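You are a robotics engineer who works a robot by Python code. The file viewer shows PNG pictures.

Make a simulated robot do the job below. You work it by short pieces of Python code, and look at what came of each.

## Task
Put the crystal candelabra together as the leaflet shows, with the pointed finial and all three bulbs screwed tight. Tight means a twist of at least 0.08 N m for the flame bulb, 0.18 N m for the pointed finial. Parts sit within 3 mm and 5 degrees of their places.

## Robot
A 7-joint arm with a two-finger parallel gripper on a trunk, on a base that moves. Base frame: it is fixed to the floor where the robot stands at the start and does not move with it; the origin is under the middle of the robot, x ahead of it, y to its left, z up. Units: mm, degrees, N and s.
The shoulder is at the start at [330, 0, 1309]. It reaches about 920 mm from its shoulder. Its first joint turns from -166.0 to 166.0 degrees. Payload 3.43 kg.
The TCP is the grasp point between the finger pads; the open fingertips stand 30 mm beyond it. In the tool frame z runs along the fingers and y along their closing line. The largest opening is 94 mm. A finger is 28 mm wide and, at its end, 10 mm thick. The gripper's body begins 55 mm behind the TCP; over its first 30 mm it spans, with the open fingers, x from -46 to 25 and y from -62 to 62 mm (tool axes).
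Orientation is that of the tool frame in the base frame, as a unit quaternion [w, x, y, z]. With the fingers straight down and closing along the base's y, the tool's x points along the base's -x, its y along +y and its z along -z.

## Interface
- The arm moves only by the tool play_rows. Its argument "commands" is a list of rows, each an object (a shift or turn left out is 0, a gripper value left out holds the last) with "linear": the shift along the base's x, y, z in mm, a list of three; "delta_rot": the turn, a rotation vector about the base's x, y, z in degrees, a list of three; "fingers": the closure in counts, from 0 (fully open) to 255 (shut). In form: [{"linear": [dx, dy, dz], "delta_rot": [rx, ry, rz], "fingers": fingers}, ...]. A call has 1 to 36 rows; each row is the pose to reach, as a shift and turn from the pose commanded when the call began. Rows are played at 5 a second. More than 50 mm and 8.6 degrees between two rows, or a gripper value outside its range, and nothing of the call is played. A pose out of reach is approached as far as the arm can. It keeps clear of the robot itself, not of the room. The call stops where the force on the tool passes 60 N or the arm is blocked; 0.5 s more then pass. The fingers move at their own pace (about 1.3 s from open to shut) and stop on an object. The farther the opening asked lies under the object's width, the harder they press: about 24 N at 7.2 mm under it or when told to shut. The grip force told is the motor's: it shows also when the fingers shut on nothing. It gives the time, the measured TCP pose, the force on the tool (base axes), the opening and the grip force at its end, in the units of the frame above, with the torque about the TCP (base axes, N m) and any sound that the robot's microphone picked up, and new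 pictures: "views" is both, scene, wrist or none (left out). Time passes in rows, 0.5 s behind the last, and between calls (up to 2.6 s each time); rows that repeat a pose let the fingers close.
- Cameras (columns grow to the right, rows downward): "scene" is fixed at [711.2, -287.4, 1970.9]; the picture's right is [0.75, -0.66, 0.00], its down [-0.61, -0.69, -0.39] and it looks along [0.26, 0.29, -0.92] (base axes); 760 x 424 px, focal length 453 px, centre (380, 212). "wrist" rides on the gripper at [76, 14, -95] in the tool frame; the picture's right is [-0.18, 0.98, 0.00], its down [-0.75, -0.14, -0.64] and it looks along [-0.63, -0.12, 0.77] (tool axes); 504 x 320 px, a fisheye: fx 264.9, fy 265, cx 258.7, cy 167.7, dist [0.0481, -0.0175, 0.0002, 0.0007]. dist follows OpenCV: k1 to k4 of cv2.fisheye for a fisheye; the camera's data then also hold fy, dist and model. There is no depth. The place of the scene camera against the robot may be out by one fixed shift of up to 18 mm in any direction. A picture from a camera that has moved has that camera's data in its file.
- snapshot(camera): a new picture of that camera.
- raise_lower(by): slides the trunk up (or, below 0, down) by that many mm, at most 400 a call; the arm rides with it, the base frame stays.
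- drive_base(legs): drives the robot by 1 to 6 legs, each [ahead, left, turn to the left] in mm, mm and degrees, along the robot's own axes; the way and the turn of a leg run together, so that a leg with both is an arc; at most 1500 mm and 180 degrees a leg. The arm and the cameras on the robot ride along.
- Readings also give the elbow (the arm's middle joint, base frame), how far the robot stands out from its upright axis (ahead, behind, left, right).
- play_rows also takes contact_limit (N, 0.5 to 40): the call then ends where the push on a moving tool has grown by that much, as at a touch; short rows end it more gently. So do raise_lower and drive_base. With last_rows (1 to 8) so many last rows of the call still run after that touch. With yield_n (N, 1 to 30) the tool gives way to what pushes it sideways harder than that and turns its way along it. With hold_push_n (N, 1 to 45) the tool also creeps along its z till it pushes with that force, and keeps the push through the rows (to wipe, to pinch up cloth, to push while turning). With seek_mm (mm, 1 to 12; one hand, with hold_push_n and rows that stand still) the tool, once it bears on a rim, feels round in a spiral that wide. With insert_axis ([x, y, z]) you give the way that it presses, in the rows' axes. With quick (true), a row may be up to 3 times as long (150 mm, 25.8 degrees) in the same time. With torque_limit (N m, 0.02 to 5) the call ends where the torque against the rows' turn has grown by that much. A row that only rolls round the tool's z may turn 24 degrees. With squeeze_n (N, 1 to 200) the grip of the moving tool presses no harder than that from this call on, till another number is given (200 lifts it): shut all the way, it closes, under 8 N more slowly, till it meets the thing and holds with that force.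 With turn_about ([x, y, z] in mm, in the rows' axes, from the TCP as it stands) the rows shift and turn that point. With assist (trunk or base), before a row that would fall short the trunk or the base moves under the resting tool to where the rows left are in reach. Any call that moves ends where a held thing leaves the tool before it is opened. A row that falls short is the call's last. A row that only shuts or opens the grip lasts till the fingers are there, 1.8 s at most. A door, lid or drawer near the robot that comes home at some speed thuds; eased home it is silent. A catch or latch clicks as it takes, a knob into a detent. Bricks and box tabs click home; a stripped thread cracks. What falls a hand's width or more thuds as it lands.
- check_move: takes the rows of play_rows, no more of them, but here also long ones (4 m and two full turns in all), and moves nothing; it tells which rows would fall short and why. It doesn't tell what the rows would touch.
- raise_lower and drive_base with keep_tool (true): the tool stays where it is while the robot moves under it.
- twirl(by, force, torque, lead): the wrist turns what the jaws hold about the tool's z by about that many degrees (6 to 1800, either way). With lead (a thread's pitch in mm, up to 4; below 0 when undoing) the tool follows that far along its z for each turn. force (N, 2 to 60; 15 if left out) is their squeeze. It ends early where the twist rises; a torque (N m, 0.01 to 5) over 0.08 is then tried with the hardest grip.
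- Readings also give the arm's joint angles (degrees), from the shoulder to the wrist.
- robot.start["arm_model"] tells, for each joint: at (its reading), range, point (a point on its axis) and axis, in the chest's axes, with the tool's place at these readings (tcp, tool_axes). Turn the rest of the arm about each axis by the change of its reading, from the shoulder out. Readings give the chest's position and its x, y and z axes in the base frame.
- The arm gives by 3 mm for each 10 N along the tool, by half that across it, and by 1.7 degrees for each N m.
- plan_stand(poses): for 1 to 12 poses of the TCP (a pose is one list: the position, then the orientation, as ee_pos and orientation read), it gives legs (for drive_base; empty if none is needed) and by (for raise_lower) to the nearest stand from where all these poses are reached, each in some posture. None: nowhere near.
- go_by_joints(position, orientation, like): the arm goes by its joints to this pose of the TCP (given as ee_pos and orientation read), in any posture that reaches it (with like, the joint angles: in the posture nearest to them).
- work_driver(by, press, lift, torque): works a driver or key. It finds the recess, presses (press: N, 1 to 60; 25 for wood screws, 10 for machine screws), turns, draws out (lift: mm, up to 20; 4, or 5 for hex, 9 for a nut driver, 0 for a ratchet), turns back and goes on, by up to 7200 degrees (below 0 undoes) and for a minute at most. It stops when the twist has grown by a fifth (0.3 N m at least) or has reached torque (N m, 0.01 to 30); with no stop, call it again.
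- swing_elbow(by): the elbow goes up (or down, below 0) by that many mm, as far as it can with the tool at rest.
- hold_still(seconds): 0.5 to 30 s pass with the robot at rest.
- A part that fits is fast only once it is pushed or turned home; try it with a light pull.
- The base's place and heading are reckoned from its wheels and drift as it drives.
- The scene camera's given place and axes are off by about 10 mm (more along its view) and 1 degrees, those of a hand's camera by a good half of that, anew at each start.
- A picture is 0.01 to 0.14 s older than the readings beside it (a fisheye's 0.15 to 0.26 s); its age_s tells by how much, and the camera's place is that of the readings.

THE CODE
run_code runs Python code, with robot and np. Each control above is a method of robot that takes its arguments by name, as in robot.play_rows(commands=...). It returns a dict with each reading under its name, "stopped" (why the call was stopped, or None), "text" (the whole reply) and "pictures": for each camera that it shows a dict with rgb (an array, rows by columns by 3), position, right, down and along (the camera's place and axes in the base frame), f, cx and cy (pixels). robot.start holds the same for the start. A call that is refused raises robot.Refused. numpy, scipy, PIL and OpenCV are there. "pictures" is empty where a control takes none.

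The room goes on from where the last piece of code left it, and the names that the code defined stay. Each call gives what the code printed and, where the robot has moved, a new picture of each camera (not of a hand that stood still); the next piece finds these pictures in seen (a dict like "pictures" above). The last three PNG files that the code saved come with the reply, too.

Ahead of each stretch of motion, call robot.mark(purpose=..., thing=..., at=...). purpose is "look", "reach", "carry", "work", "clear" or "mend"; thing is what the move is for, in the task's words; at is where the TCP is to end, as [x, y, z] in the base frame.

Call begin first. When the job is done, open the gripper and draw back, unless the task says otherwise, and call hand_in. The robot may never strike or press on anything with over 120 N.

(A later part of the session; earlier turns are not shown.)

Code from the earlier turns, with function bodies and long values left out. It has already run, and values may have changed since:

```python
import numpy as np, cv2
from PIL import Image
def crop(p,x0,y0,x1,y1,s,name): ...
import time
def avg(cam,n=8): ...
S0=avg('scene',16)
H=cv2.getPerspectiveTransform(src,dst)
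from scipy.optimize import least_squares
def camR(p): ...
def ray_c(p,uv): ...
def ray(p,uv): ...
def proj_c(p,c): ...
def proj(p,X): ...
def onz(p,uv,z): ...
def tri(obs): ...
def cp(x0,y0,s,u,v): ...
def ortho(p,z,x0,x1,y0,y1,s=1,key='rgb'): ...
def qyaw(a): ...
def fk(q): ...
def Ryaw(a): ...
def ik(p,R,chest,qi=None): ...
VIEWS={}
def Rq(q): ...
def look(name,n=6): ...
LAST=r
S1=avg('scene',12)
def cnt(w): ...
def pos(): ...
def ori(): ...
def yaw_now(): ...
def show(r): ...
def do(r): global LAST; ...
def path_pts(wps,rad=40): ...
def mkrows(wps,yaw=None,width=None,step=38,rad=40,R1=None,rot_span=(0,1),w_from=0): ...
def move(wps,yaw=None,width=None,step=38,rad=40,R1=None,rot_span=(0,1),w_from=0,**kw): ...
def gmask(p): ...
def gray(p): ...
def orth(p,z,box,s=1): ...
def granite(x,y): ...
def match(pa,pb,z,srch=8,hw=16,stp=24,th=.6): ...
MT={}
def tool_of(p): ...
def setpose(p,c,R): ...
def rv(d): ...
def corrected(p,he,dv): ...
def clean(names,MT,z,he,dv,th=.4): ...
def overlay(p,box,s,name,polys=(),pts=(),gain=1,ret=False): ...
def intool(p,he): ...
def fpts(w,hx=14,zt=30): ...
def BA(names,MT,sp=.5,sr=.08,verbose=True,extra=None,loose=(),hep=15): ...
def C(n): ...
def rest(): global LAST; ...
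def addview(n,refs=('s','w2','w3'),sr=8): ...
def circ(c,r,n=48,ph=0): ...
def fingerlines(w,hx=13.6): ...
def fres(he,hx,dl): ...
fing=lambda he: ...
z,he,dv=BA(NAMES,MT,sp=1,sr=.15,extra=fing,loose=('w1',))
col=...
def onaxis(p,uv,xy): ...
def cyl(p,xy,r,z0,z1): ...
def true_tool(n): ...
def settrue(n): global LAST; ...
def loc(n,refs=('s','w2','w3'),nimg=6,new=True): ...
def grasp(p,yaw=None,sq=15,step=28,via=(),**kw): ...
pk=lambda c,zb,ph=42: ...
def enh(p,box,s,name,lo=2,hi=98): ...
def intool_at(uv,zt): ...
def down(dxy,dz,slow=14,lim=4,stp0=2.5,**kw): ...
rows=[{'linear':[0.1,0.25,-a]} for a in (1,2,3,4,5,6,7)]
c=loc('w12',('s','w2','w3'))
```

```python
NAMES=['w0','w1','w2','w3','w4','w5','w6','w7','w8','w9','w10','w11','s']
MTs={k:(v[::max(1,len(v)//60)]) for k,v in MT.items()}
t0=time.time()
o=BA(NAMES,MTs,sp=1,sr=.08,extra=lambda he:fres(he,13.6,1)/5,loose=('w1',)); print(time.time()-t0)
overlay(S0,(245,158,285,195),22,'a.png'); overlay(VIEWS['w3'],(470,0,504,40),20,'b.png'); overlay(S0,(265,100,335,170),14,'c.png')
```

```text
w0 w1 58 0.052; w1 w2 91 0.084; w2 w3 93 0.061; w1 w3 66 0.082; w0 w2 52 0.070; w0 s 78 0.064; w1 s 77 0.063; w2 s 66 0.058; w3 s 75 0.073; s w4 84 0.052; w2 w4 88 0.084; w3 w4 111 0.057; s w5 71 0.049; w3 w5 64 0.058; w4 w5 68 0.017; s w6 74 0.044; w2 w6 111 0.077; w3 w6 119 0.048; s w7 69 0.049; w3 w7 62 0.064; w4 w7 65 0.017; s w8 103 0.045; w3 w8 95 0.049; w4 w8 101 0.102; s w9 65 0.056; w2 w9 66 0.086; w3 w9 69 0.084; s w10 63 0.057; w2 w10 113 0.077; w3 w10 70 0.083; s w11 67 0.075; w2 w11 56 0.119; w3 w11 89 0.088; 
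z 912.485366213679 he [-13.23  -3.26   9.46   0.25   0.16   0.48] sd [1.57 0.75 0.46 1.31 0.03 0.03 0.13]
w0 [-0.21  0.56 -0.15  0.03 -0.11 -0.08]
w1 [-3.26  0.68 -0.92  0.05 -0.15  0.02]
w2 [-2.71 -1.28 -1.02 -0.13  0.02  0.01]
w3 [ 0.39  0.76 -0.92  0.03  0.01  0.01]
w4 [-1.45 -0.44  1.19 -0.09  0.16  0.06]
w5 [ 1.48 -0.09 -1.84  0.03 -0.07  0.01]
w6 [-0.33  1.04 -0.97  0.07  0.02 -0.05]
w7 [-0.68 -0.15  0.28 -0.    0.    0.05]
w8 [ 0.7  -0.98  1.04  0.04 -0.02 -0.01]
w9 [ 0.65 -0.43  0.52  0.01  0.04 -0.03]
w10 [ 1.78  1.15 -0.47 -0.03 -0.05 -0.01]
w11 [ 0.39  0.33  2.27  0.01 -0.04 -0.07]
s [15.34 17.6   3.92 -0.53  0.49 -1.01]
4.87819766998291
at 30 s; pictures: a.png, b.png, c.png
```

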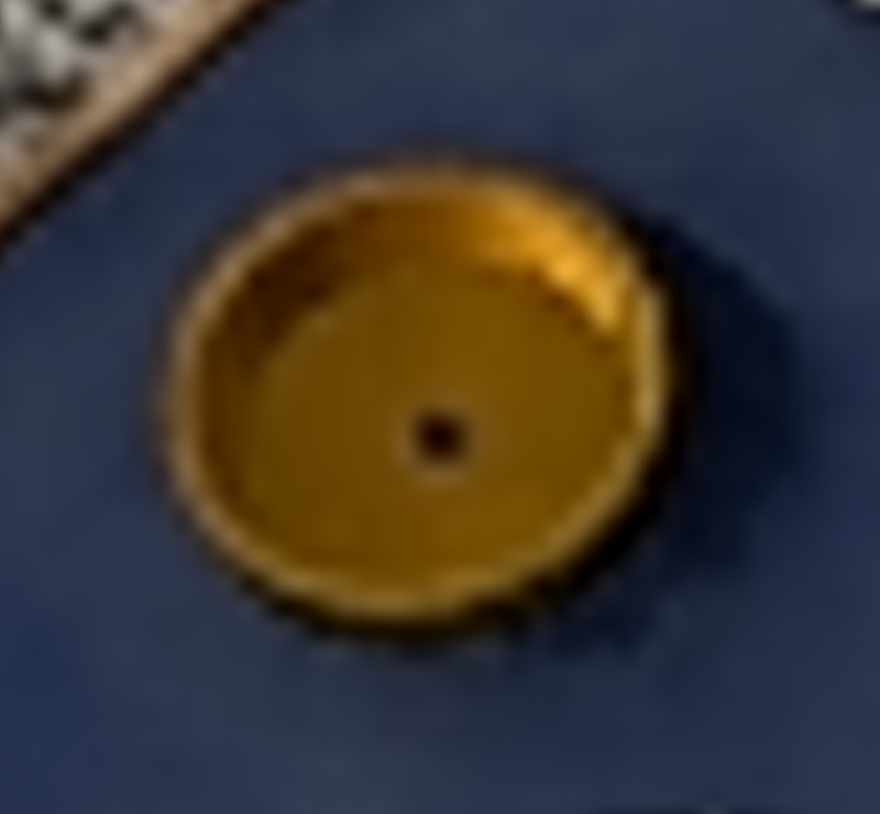

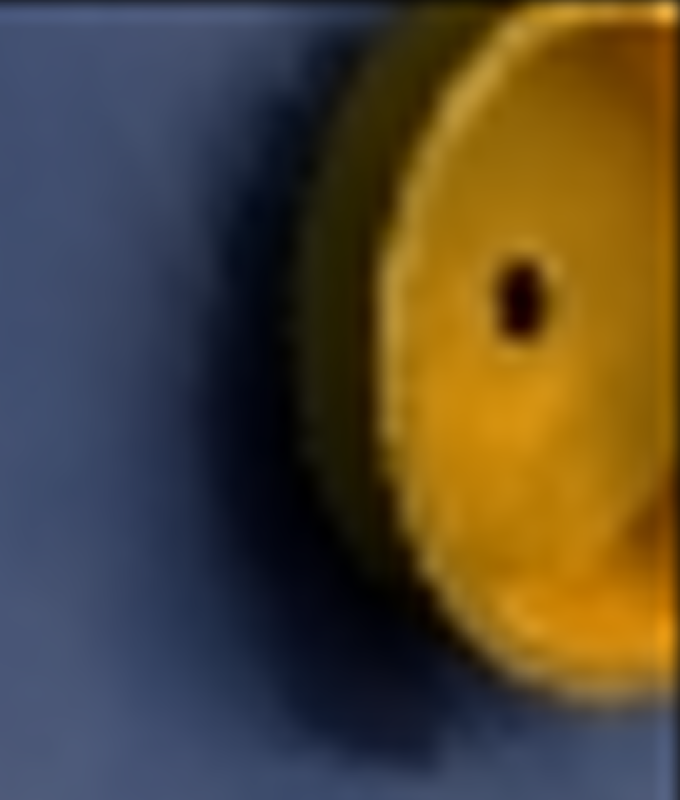

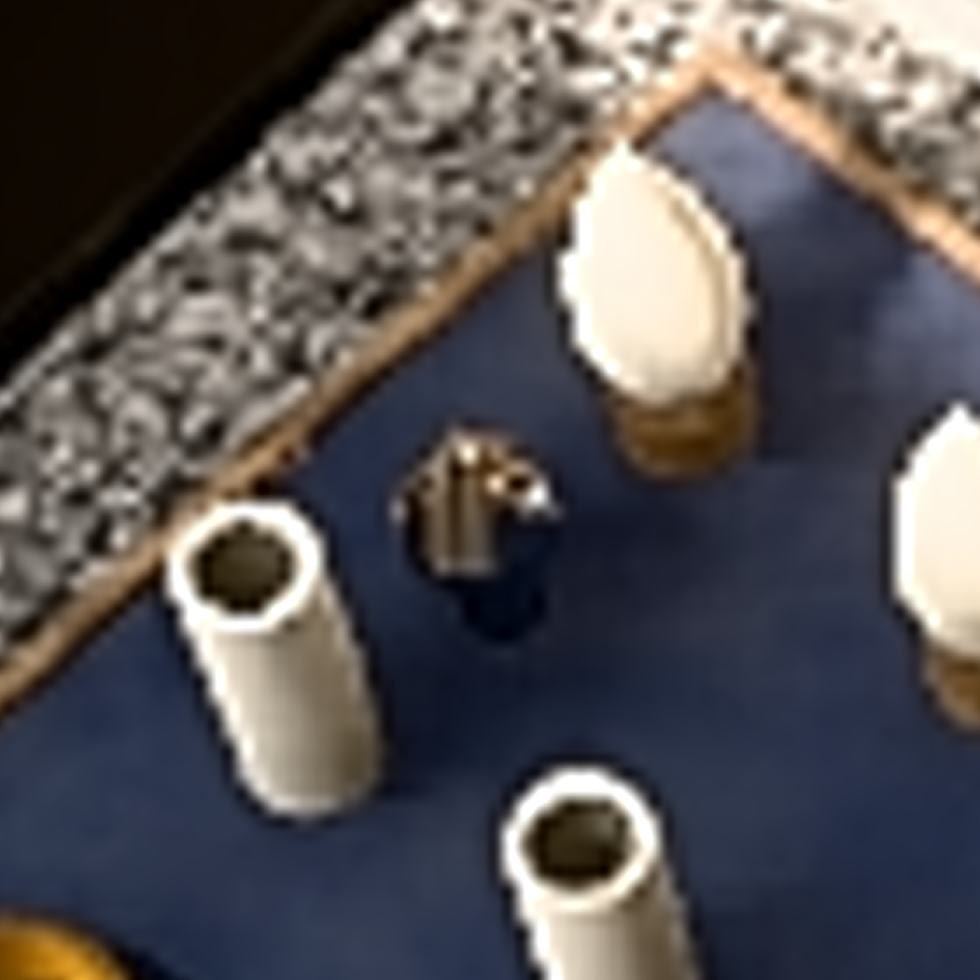

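```python
z,he,dvn=BA(NAMES,MTs,sp=1,sr=.08,extra=lambda he:np.r_[fres(he,13.6,.5)/4,(he[0]+13.8)/.5],loose=('w1',),verbose=False); dv.update(dvn); print(z,he)
OBS={
'collar':[('s',cp(425,275,20,374,462)),('w1',cp(130,40,4,740,535)),('w2',cp(210,100,11,317,246)),('w3',cp(0,15,10,728,288)),('w9',cp(215,30,9,418,201)),('w10',cp(215,30,9,415,258))],
'R':[('s',cp(365,225,6,651,742)),('w1',cp(130,40,4,409,653)),('w10',(68.5,41))],
'L':[('s',cp(365,225,6,149,321)),('w2',cp(130,20,4,772,249))],
'F':[('s',cp(365,225,6,715,126)),('w3',cp(0,0,3,220,560))],
'Rcup':[('s',cp(365,225,6,607,767)),('w1',cp(130,40,4,428,485))],
'Lcup':[('s',cp(365,225,6,143,378)),('w2',cp(130,20,4,715,145))],
'pan3':[('s',cp(215,95,5,781,641)),('w3',cp(0,0,3,942,139)),('w2',cp(130,20,4,1073,248))],
'dish':[('s',cp(245,158,22,438,436)),('w3',cp(470,0,20,522,300))],
'b3':[('s',cp(215,95,5,723,274)),('w6',cp(335,0,5,272,757))],
'b2':[('s',cp(265,100,14,962,415)),('w6',cp(335,0,5,564,897))],
'b1':[('s',cp(265,100,14,621,152)),('w6',cp(335,0,5,746,990))],
'fin':[('s',cp(265,100,14,468,450)),('w6',cp(335,0,5,822,748)),('w4',cp(0,0,3,1474,540))],
's3':[('s',cp(215,95,5,583,428)),('w6',cp(335,0,5,576,196)),('w4',cp(0,0,3,1373,197)),('w3',cp(0,0,3,1278,209))],
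's2':[('s',cp(265,100,14,579,841)),('w3',cp(0,0,3,1425,230))],
}
OB={}
for k,o in OBS.items():
    OB[k],e=tri([(C(n),np.array(uv,float)) for n,uv in o]); print(k,OB[k],np.abs(e).max().round(2))
col=OB['collar']
OB['s1']=onz(C('s'),cp(265,100,14,245,566),OB['s3'][2])[0]
OB['pan1']=onz(C('s'),cp(215,95,5,307,567),OB['pan3'][2])[0]; OB['pan2']=onz(C('s'),cp(215,95,5,609,778),OB['pan3'][2])[0]
print(OB['s1'],OB['pan1'],OB['pan2'])
for k in 'RLF': d=OB[k]-col; print(k,np.hypot(*d[:2]),np.degrees(np.arctan2(d[1],d[0])))
c=loc('w12',new=False); t,R=true_tool('w12'); print(R.T@(col-t))
D=OB['dish']
mod=[circ([D[0],D[1],921],27),circ([D[0],D[1],937],30.5),circ(D,3.5)]
overlay(C('s'),(245,158,285,195),22,'a.png',mod); overlay(C('w3'),(470,0,504,40),20,'b.png',mod)
```

```text
911.5038579886138 [-13.71  -3.35  10.32   0.25   0.16   0.44]
collar [ 949.75 -219.54 1036.59] 0.5
R [ 904.8  -324.9  1116.35] 0.68
L [ 882.72 -127.07 1114.5 ] 0.05
F [1064.86 -206.25 1115.29] 0.24
Rcup [ 906.05 -325.54 1037.12] 0.49
Lcup [ 880.45 -127.78 1044.07] 0.42
pan3 [977.54  36.53 924.85] 0.41
dish [860.57 316.03 924.62] 0.07
b3 [1064.32  172.85 1009.82] 0.24
b2 [1057.02  262.17 1004.51] 0.18
b1 [1047.82  346.98 1003.57] 0.18
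fin [996.04 331.96 979.04] 0.29
s3 [966.37 165.47 988.3 ] 0.19
s2 [957.58 251.25 986.43] 0.05
[948.13 334.12 988.3 ] [829.85 227.59 924.85] [869.59  41.12 924.85]
R 114.5443333875541 -113.10597420651723
L 114.2097848243937 125.9355348207531
F 115.87521732539176 6.588466255886221
w12 498 rms 0.066 dv [ 0.46  0.31  0.63 -0.02 -0.03 -0.08] sd [0.03 0.04 0.02 0.01 0.01 0.  ]
true tool [ 950.09 -219.93 1085.28] yaw 10.2 tilt [0.21 0.07]
[ 0.46  0.41 48.69]
at 30 s; pictures: a.png, b.png
```

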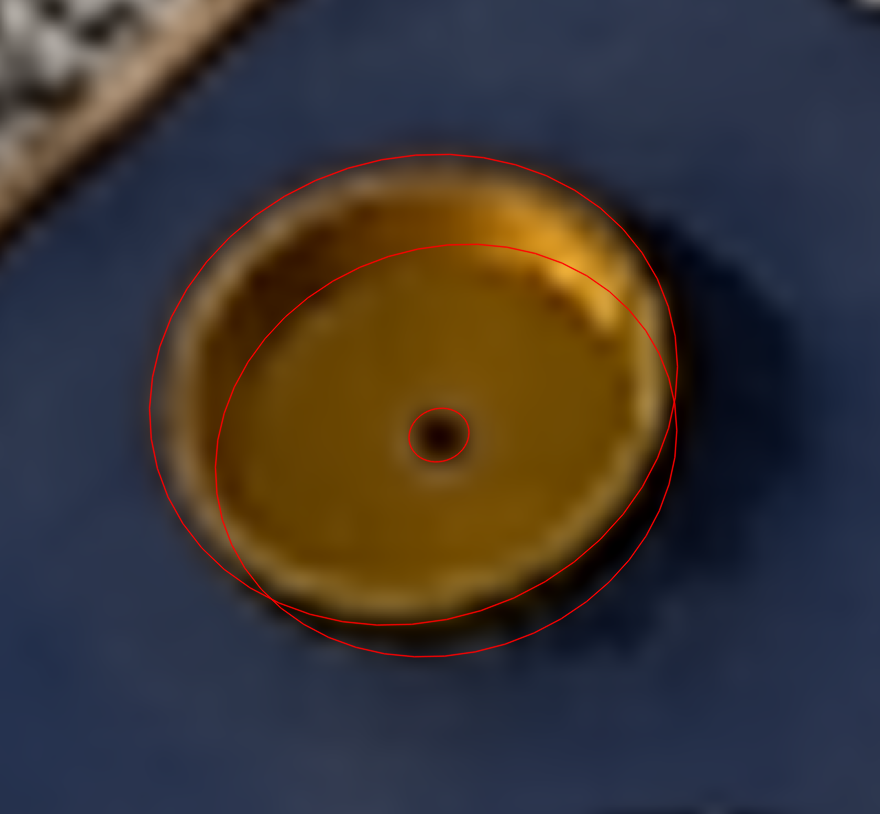

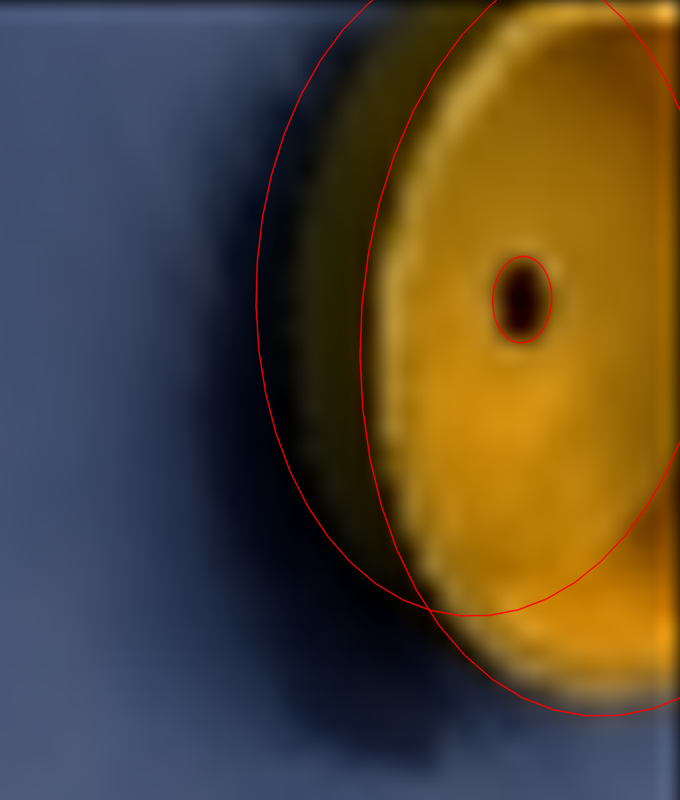

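```python
Lf=cv2.warpPerspective((S0['f32']+S1['f32'])/2,np.diag([3,3,1])@H,(4200,2970),flags=cv2.INTER_CUBIC)
Lf=np.clip(cv2.GaussianBlur(Lf,(0,0),7),0,255)
Lg=(255*(Lf/255)**.8).astype(np.uint8)
Image.fromarray(Lg[240:1560,2400:4150]).resize((1167,880)).save('a.png')
Image.fromarray(Lg[1680:2900,2150:4150]).resize((1200,732)).save('b.png')
```

```text
at 30 s; pictures: a.png, b.png
```

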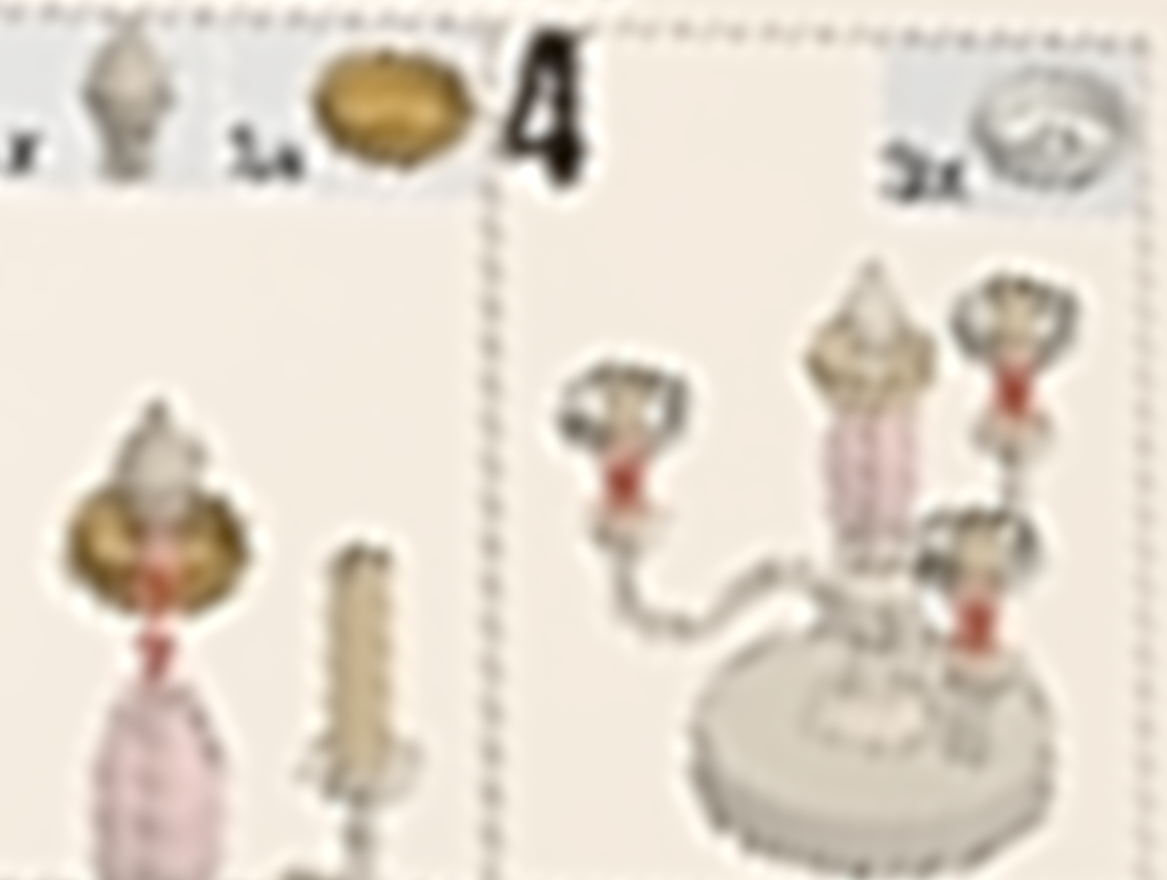

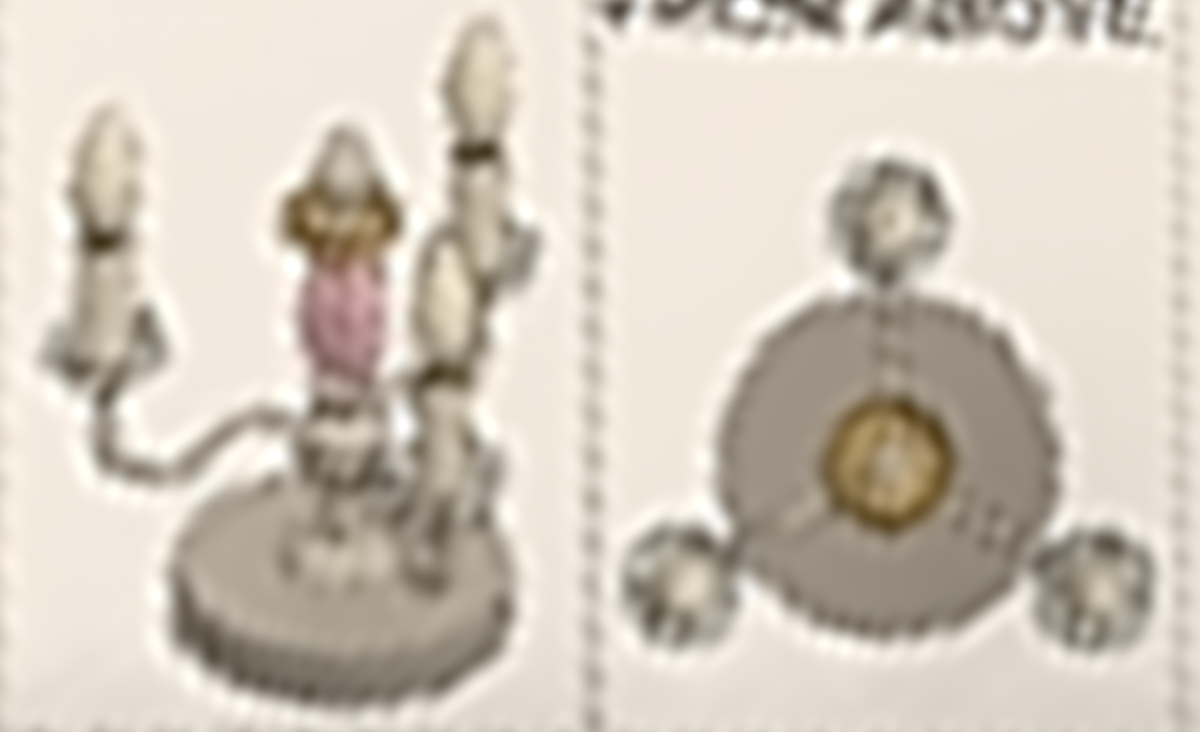

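```python
robot.mark(purpose='clear',thing='pink crystal',at=[950,-220,1180])
do(robot.play_rows(commands=[{'fingers':cnt(74)}]))
c=loc('w13')
overlay(c,(190,60,340,240),6,'a.png',pk(col,col[2],10)+[circ(col,15.7)])
```

```text
t 31.4 pos [949.8, -219.5, 1086.3] yaw 10.3 tilt [0.22 0.13] F [-0.3, -0.3, 1.8] T [0.03, -0.03, -0.01] w 73.5 ff 0.1 stopped None
    {'mean force': [-0.38, 0.58, 0.53], "joints allow a turn about the tool's z of": [140.0, -200.0]}
w13 385 rms 0.083 dv [ 0.56  0.31  0.59 -0.03  0.   -0.07] sd [0.03 0.04 0.02 0.01 0.01 0.  ]
true tool [ 950.35 -220.08 1085.29] yaw 10.2 tilt [0.22 0.04]
at 31 s; pictures: scene, wrist, a.png
```

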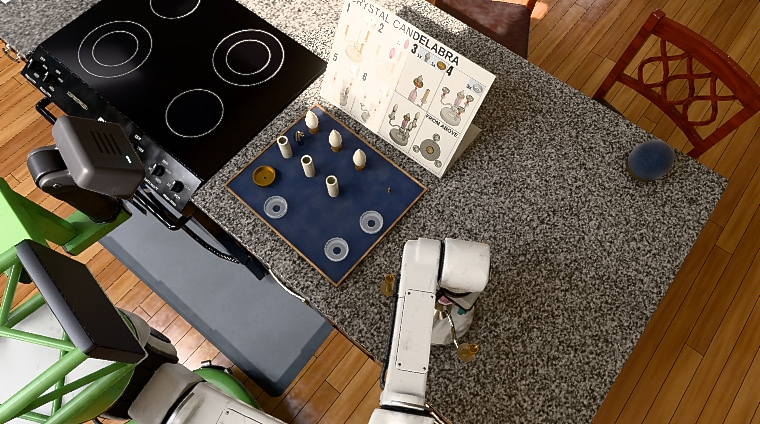

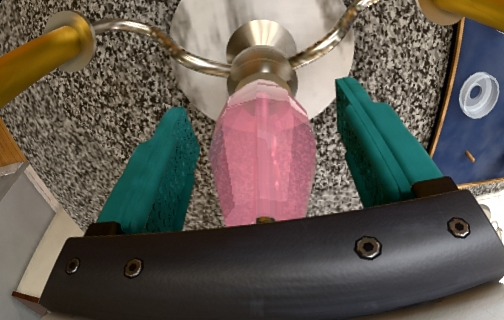

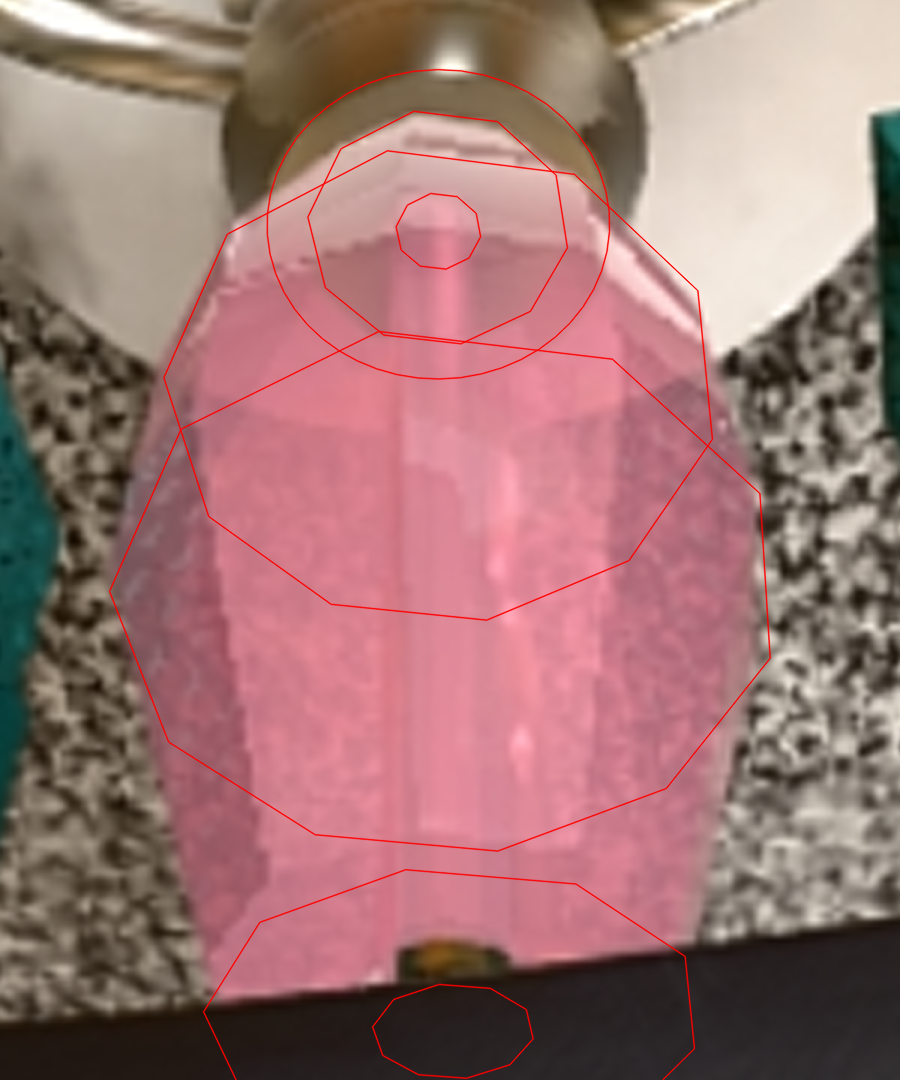

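```python
robot.mark(purpose='reach',thing='brass dish',at=[861,316,955])
p=pos()
move([[p[0],p[1],1205],[880,190,1130],[860.6,316,1030],[860.6,316,985]],yaw=22,rad=[35,120,30],step=42,rot_span=(.2,.9))
c=loc('w14',('s','w1','w3'))
mod=[circ([D[0],D[1],921],24),circ([D[0],D[1],937],29),circ(D,3.5)]
overlay(c,(180,50,350,200),6,'a.png',mod)
```

```text
t 35.9 pos [859.4, 316.9, 986.4] yaw 21.8 tilt [-0.18 -0.27] F [-1.1, 0.6, -0.6] T [-0.02, 0.01, 0.01] w 73.5 ff 0.1 stopped None
    {"joints allow a turn about the tool's z of": [90.0, -250.0]}
w14 55 rms 0.095 dv [ 0.63 -1.29  1.23  0.14  0.08  0.08] sd [0.12 0.39 0.32 0.1  0.08 0.02]
true tool [859.5  316.32 985.67] yaw 21.8 tilt [-0.21 -0.15]
at 36 s; pictures: scene, wrist, a.png
```

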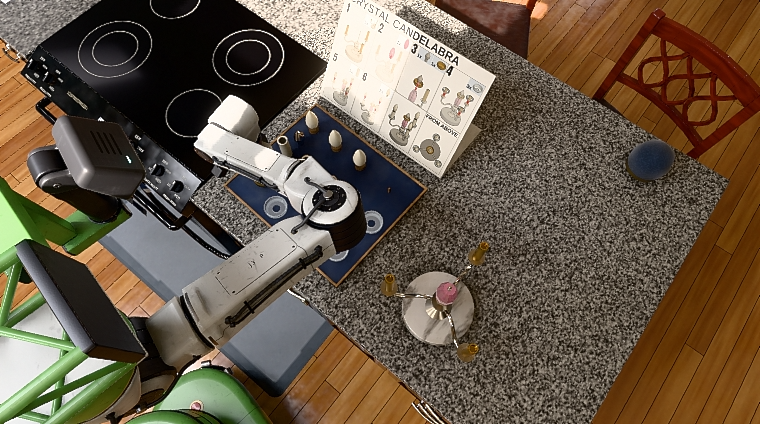

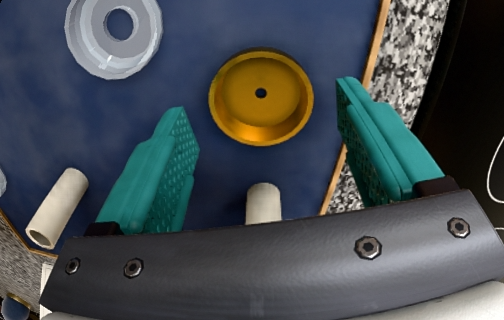

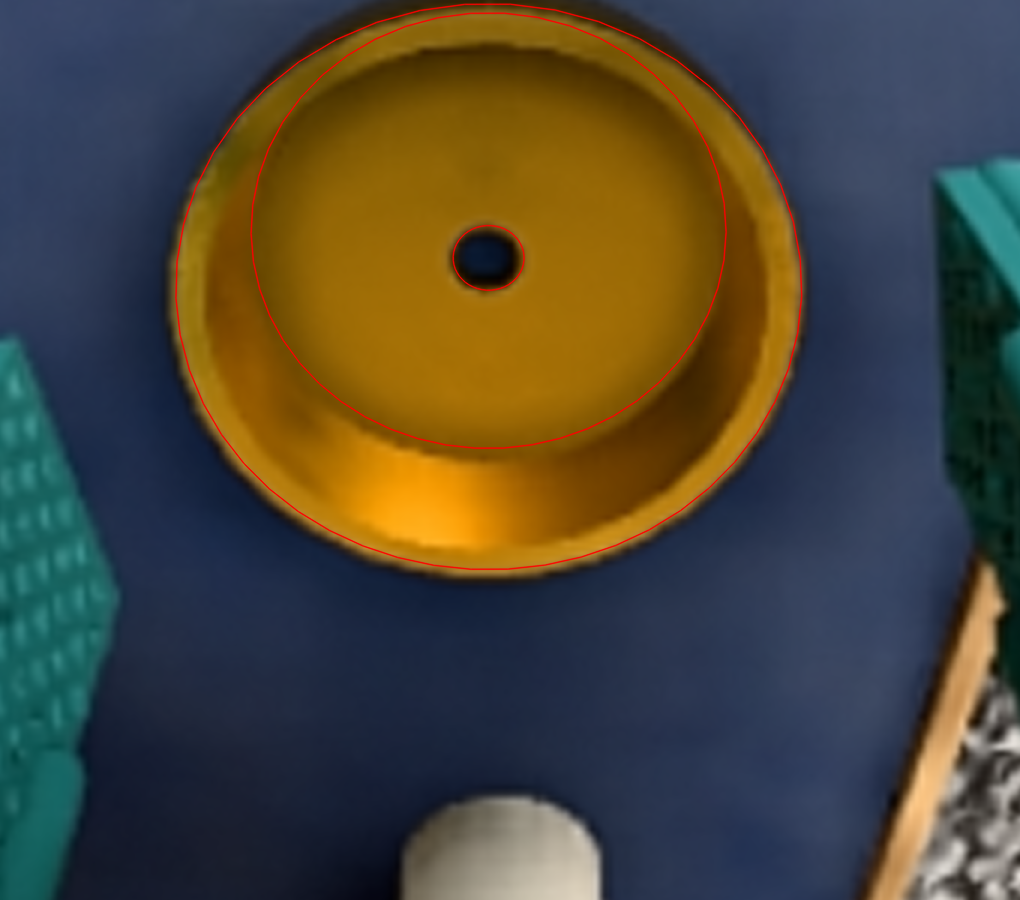

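```python
grasp([860.8,316.0,955.5],yaw=22,sq=200,step=14)
c=loc('w15',('s','w14'))
overlay(c,(170,55,360,215),6,'a.png',[circ([D[0],D[1],937.8],29.3),circ(D,3.4)])
```

```text
t 38.6 pos [862.0, 316.3, 955.1] yaw 22.4 tilt [0.09 0.13] F [0.4, 0.2, -0.2] T [-0.03, -0.03, -0.01] w 57.6 ff 23.6 stopped None
    {'mean force': [-0.18, -0.04, -0.1], "joints allow a turn about the tool's z of": [90.0, -260.0]}
w15 14 rms 0.102 dv [-0.02 -0.36  0.03  0.04  0.02 -0.1 ] sd [0.14 0.78 0.7  0.15 0.13 0.05]
true tool [860.42 314.67 953.63] yaw 22.2 tilt [0.05 0.07]
at 39 s; pictures: scene, wrist, a.png
```

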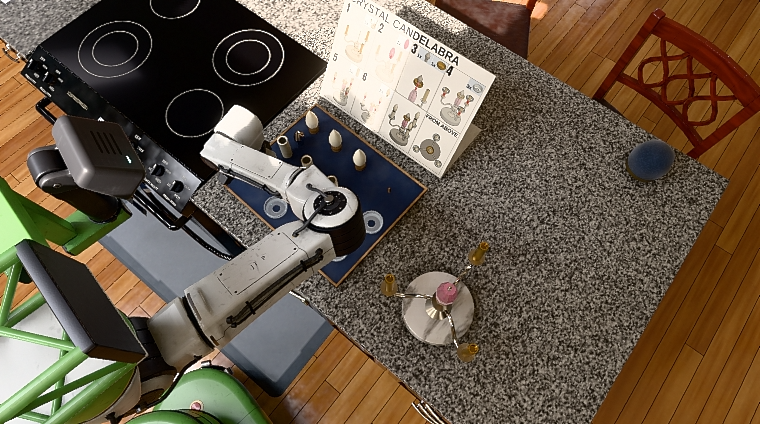

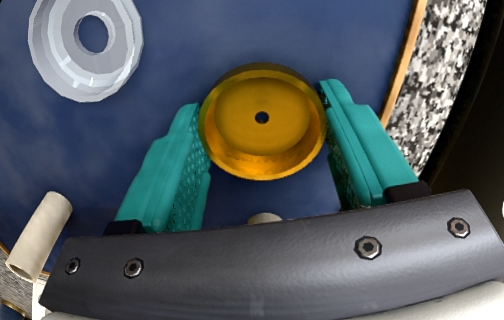

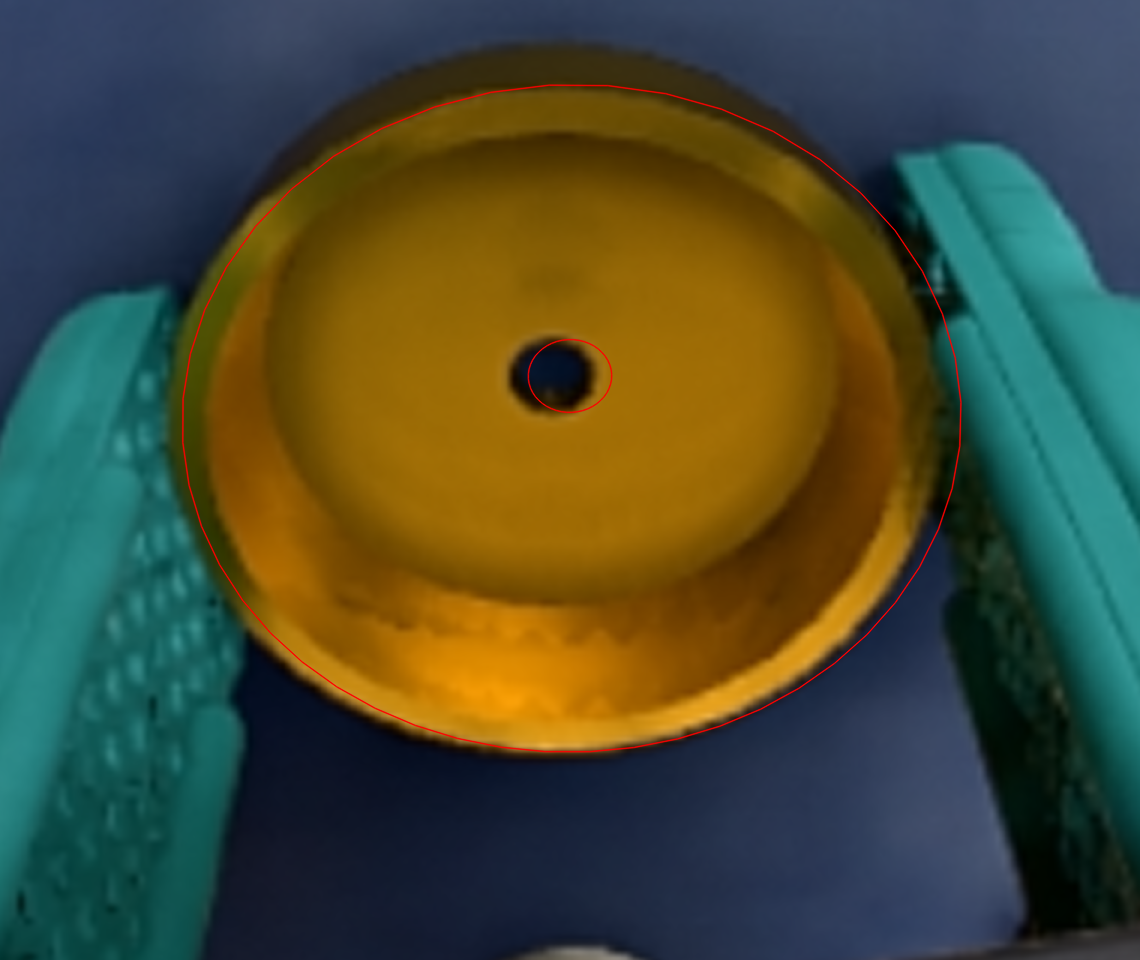

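```python
robot.mark(purpose='carry',thing='brass dish',at=[950,-220,1153])
p=pos()
move([[p[0],p[1],1040],[925,-70,1198],[col[0],col[1],1198],[col[0],col[1],1178]],yaw=10,rad=[60,100,15],step=40,rot_span=(.1,.9))
def fitcirc(p,c0,r0,sign=0,srch=2.5,arc=None,free=(0,1,2),chan=None,N=72,its=3,plane=None,quiet=False):
    # horizontal circle (in p's frame) fitted to edges; params x,y,z,r,tiltx,tilty
    im=p['f32'] if chan is None else chan(p['f32'])[...,None]
    x=np.r_[c0,r0,0,0].astype(float); a=np.radians(np.linspace(0,360,N,endpoint=False) if arc is None else np.concatenate([np.linspace(u,v,max(3,int(N*(v-u)/360))) for u,v in arc])); free=list(free)
    def P(x,dr=0): 
        u=(x[3]+dr)*np.cos(a); v=(x[3]+dr)*np.sin(a); return proj(p,np.c_[x[0]+u,x[1]+v,x[2]+np.radians(x[4])*u+np.radians(x[5])*v])
    for it in range(its):
        uv=P(x); n=P(x,.2)-uv; tg=np.gradient(uv,axis=0) if arc is None else None
        n/=np.linalg.norm(n,axis=1)[:,None]; s=np.arange(-srch,srch+.01,.1)
        Q=(uv[:,None]+n[:,None]*s[None,:,None]).astype(np.float32)
        sm=lambda Q:cv2.remap(im,Q[...,0].copy(),Q[...,1].copy(),cv2.INTER_CUBIC).reshape(Q.shape[:2]+(-1,))
        g=sm(Q+(.6*n[:,None]).astype(np.float32))-sm(Q-(.6*n[:,None]).astype(np.float32))
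        g=np.linalg.norm(g,axis=2) if sign==0 else sign*g.mean(2)
        E=uv+n*s[g.argmax(1)][:,None]
        def f(y):
            xx=x.copy(); xx[free]=y; return ((P(xx)-E)*n).sum(1)
        r=least_squares(f,x[free],loss='cauchy',f_scale=.3); x[free]=r.x; srch=max(1.2,srch*.7)
    if not quiet: print('circle',x,'med res %.2f'%np.median(np.abs(r.fun)))
    return x
if not LAST['stopped']:
    c=loc('w16')
    overlay(c,(170,20,360,215),6,'a.png',cyl(c,col,2.5,1120,1138.5)+[circ(col,15.7)])
    ct=intool(VIEWS['w16'],he)
    fitcirc(ct,[0,0,16],29.3,free=(0,1,2,4,5),srch=3,arc=[(30,330)])
    fitcirc(intool(VIEWS['w15'],he),[0,0,16],29.3,free=(0,1,2,4,5),srch=3,arc=[(30,330)])
    fitcirc(intool(VIEWS['w15'],he),[0,0,29],3.4,free=(0,1,3),sign=1)
    fitcirc(ct,[0,0,29],3.4,free=(0,1,3))
```

```text
t 43.1 pos [948.4, -217.5, 1181.2] yaw 10.0 tilt [0.11 0.01] F [0.5, 0.5, -1.2] T [0.01, -0.01, 0.01] w 57.6 ff 23.8 stopped None
    {"joints allow a turn about the tool's z of": [150.0, -200.0]}
w16 624 rms 0.058 dv [ 2.54 -0.31  1.06  0.03  0.08  0.01] sd [0.04 0.04 0.03 0.01 0.01 0.  ]
true tool [ 949.29 -217.84 1180.43] yaw 9.9 tilt [0.12 0.05]
circle [ 1.07  0.34 16.29 29.3   4.02  1.46] med res 0.32
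circle [-0.83 -0.24 16.35 29.3  -0.29  0.21] med res 0.20
circle [-0.39 -0.25 29.    3.49  0.    0.  ] med res 0.11
circle [-0.35 -0.19 29.    3.55  0.    0.  ] med res 0.18
at 43 s; pictures: scene, wrist, a.png
```

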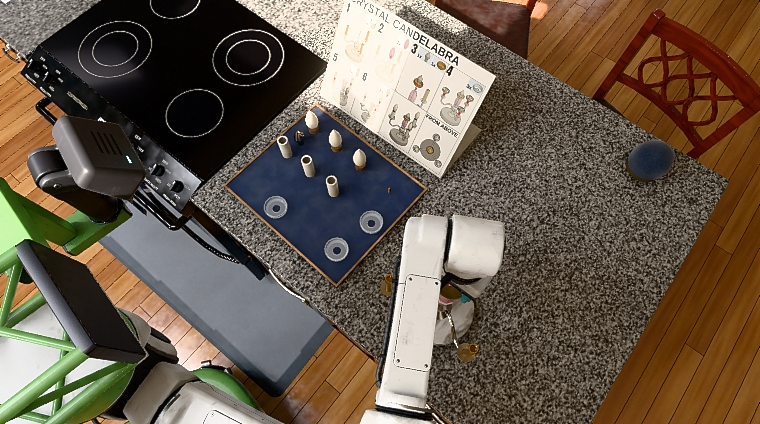

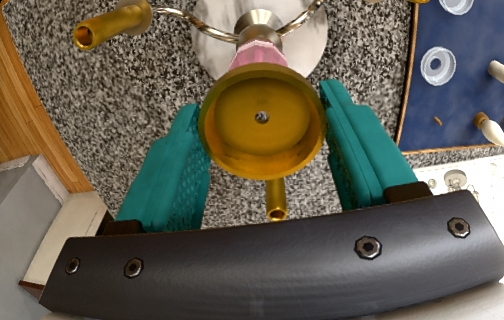

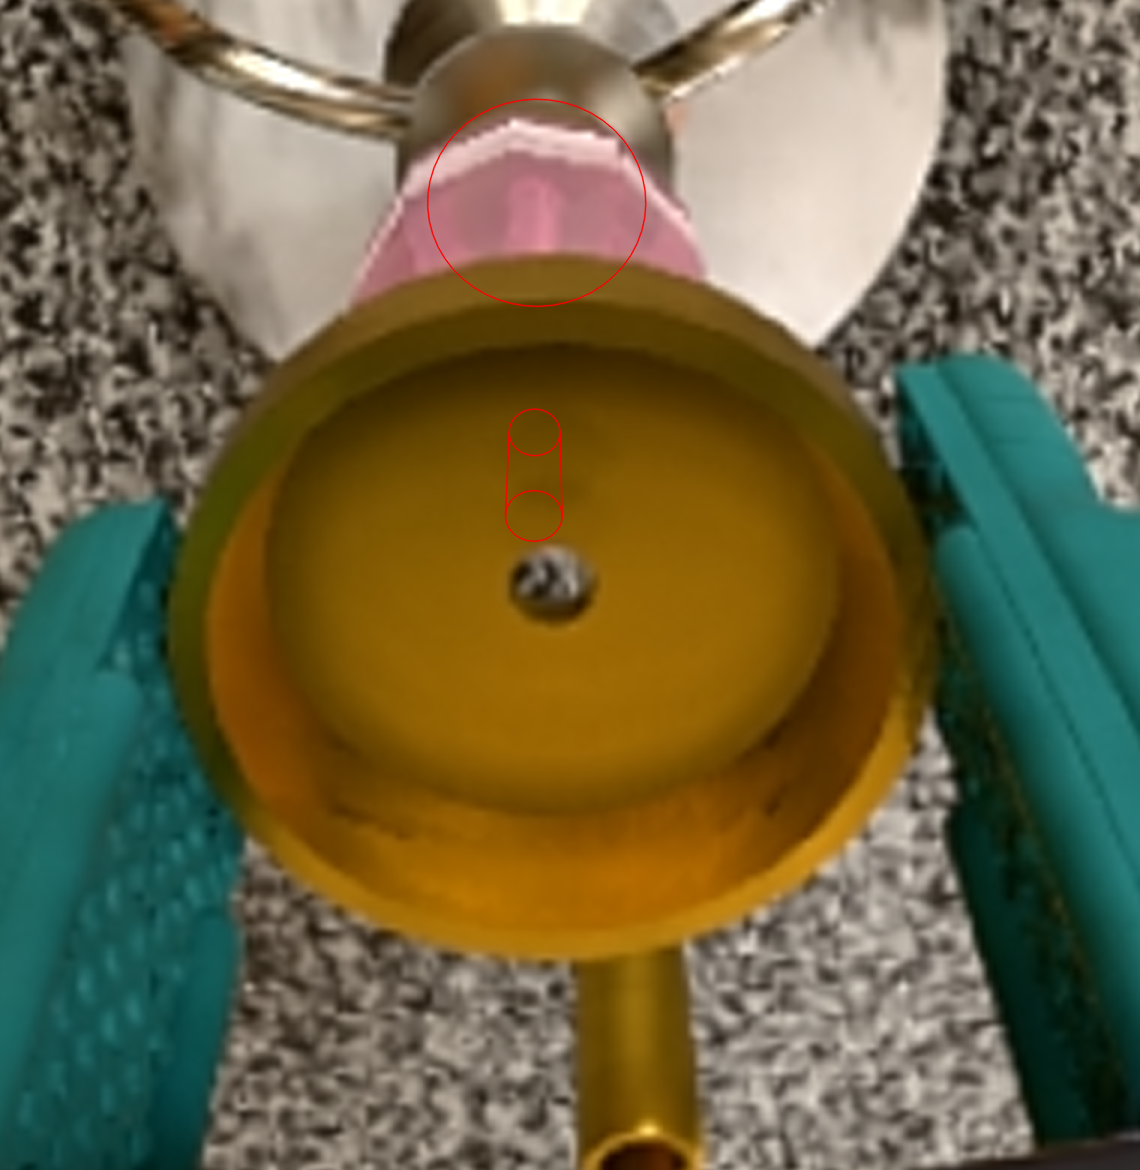

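```python
down([-.15,-1.8],31,slow=31,lim=4,stp0=2.2)
c=loc('w17')
overlay(c,(170,20,360,215),6,'a.png',cyl(c,col,2.5,1123.5,1138.5)+[circ(col,15.7)])
```

```text
t 46.2 pos [949.7, -219.7, 1156.3] yaw 9.9 tilt [0.1  0.12] F [-0.3, 0.2, -0.3] T [0.02, -0.01, 0.0] w 57.6 ff 23.7 stopped stopped in row 13: the force on the tool changed by as much as was asked; the commanded pose now lies on the row's line, as far along as the tool got
    {"joints allow a turn about the tool's z of": [150.0, -200.0], 'stopped in row 13': "the force on the tool changed by as much as was asked; the commanded pose now lies on the row's line, as far along as the tool got"}
w17 569 rms 0.062 dv [-0.57  1.06  0.21  0.03 -0.02  0.13] sd [0.04 0.04 0.03 0.01 0.01 0.  ]
true tool [ 950.47 -219.44 1155.5 ] yaw 9.9 tilt [0.16 0.05]
at 46 s; pictures: scene, wrist, a.png
```

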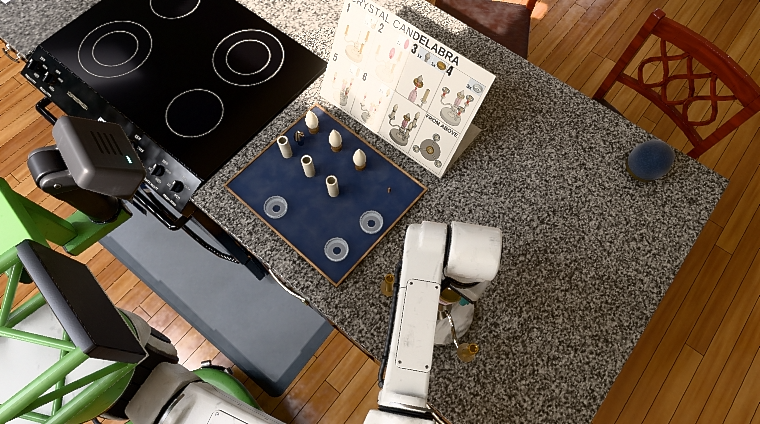

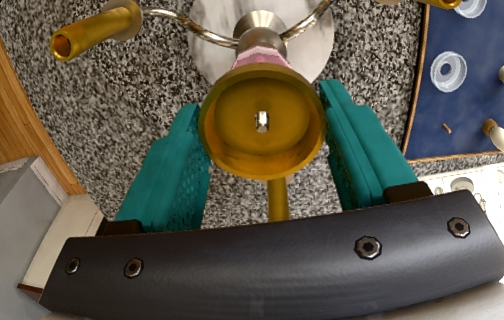

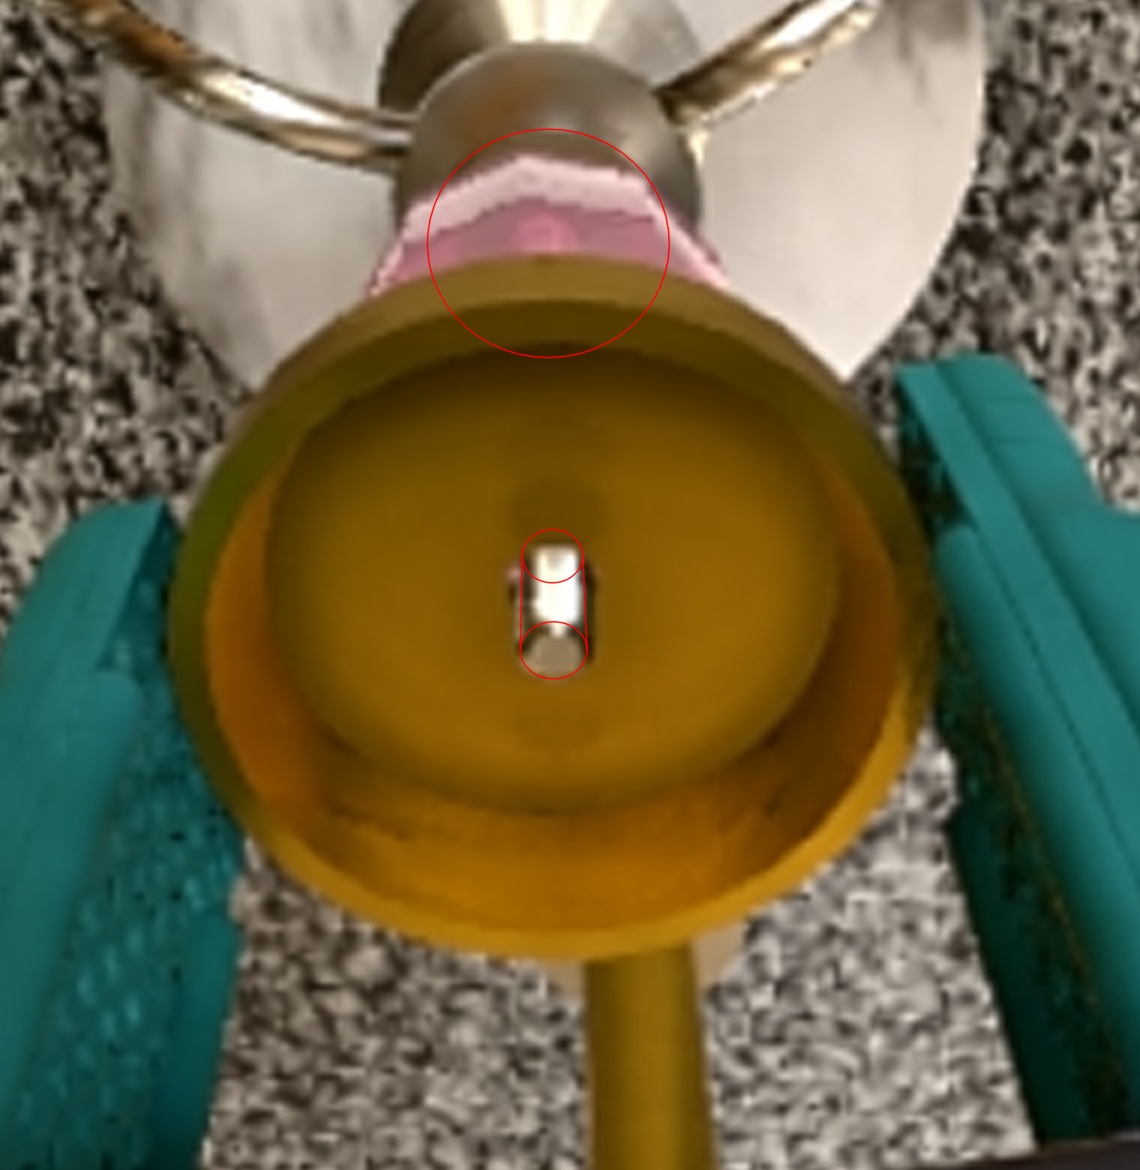

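```python
print('crystal top',onaxis(C('w13'),cp(190,60,6,453,972),col),'rod top',onaxis(c,cp(170,20,6,553,654),col))
robot.mark(purpose='clear',thing='brass dish',at=[950,-220,1195])
do(robot.play_rows(commands=[{'fingers':cnt(70)}]))
c=loc('w18')
fitcirc(c,[col[0],col[1],1139.2],29.3,free=(0,1,2),srch=3,arc=[(-130,130)])
overlay(c,(170,20,360,215),6,'a.png',cyl(c,col,2.5,1126.5,1138.2)+[circ([col[0],col[1],1139.2],29.3)])
Fn=OB['fin']
fm=lambda F,zb:[circ([F[0],F[1],zb+h],r) for h,r in[(0,8),(18,8),(30,14.5),(36,14.5),(58,1)]]
overlay(C('w6'),(460,105,504,160),18,'b.png',fm(Fn,921)); overlay(C('w4'),(452,135,504,190),18,'c.png')
```

```text
crystal top (np.float64(1120.9), array([-0.19,  0.  ])) rod top (np.float64(1139.1), array([ 0.03, -0.  ]))
t 47.0 pos [949.1, -219.6, 1155.9] yaw 9.9 tilt [0.1  0.12] F [-0.3, -0.2, 0.0] T [-0.02, 0.02, -0.01] w 70.2 ff 0.2 stopped None
    {'mean force': [0.08, -0.03, -0.1], "joints allow a turn about the tool's z of": [150.0, -200.0]}
w18 554 rms 0.062 dv [ 1.41 -0.09 -0.67 -0.    0.06  0.09] sd [0.04 0.04 0.03 0.01 0.01 0.  ]
true tool [ 949.98 -220.26 1155.22] yaw 9.9 tilt [0.16 0.06]
circle [ 948.81 -220.25 1141.11   29.3     0.      0.  ] med res 0.51
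at 47 s; pictures: scene, wrist, a.png, b.png, c.png
```

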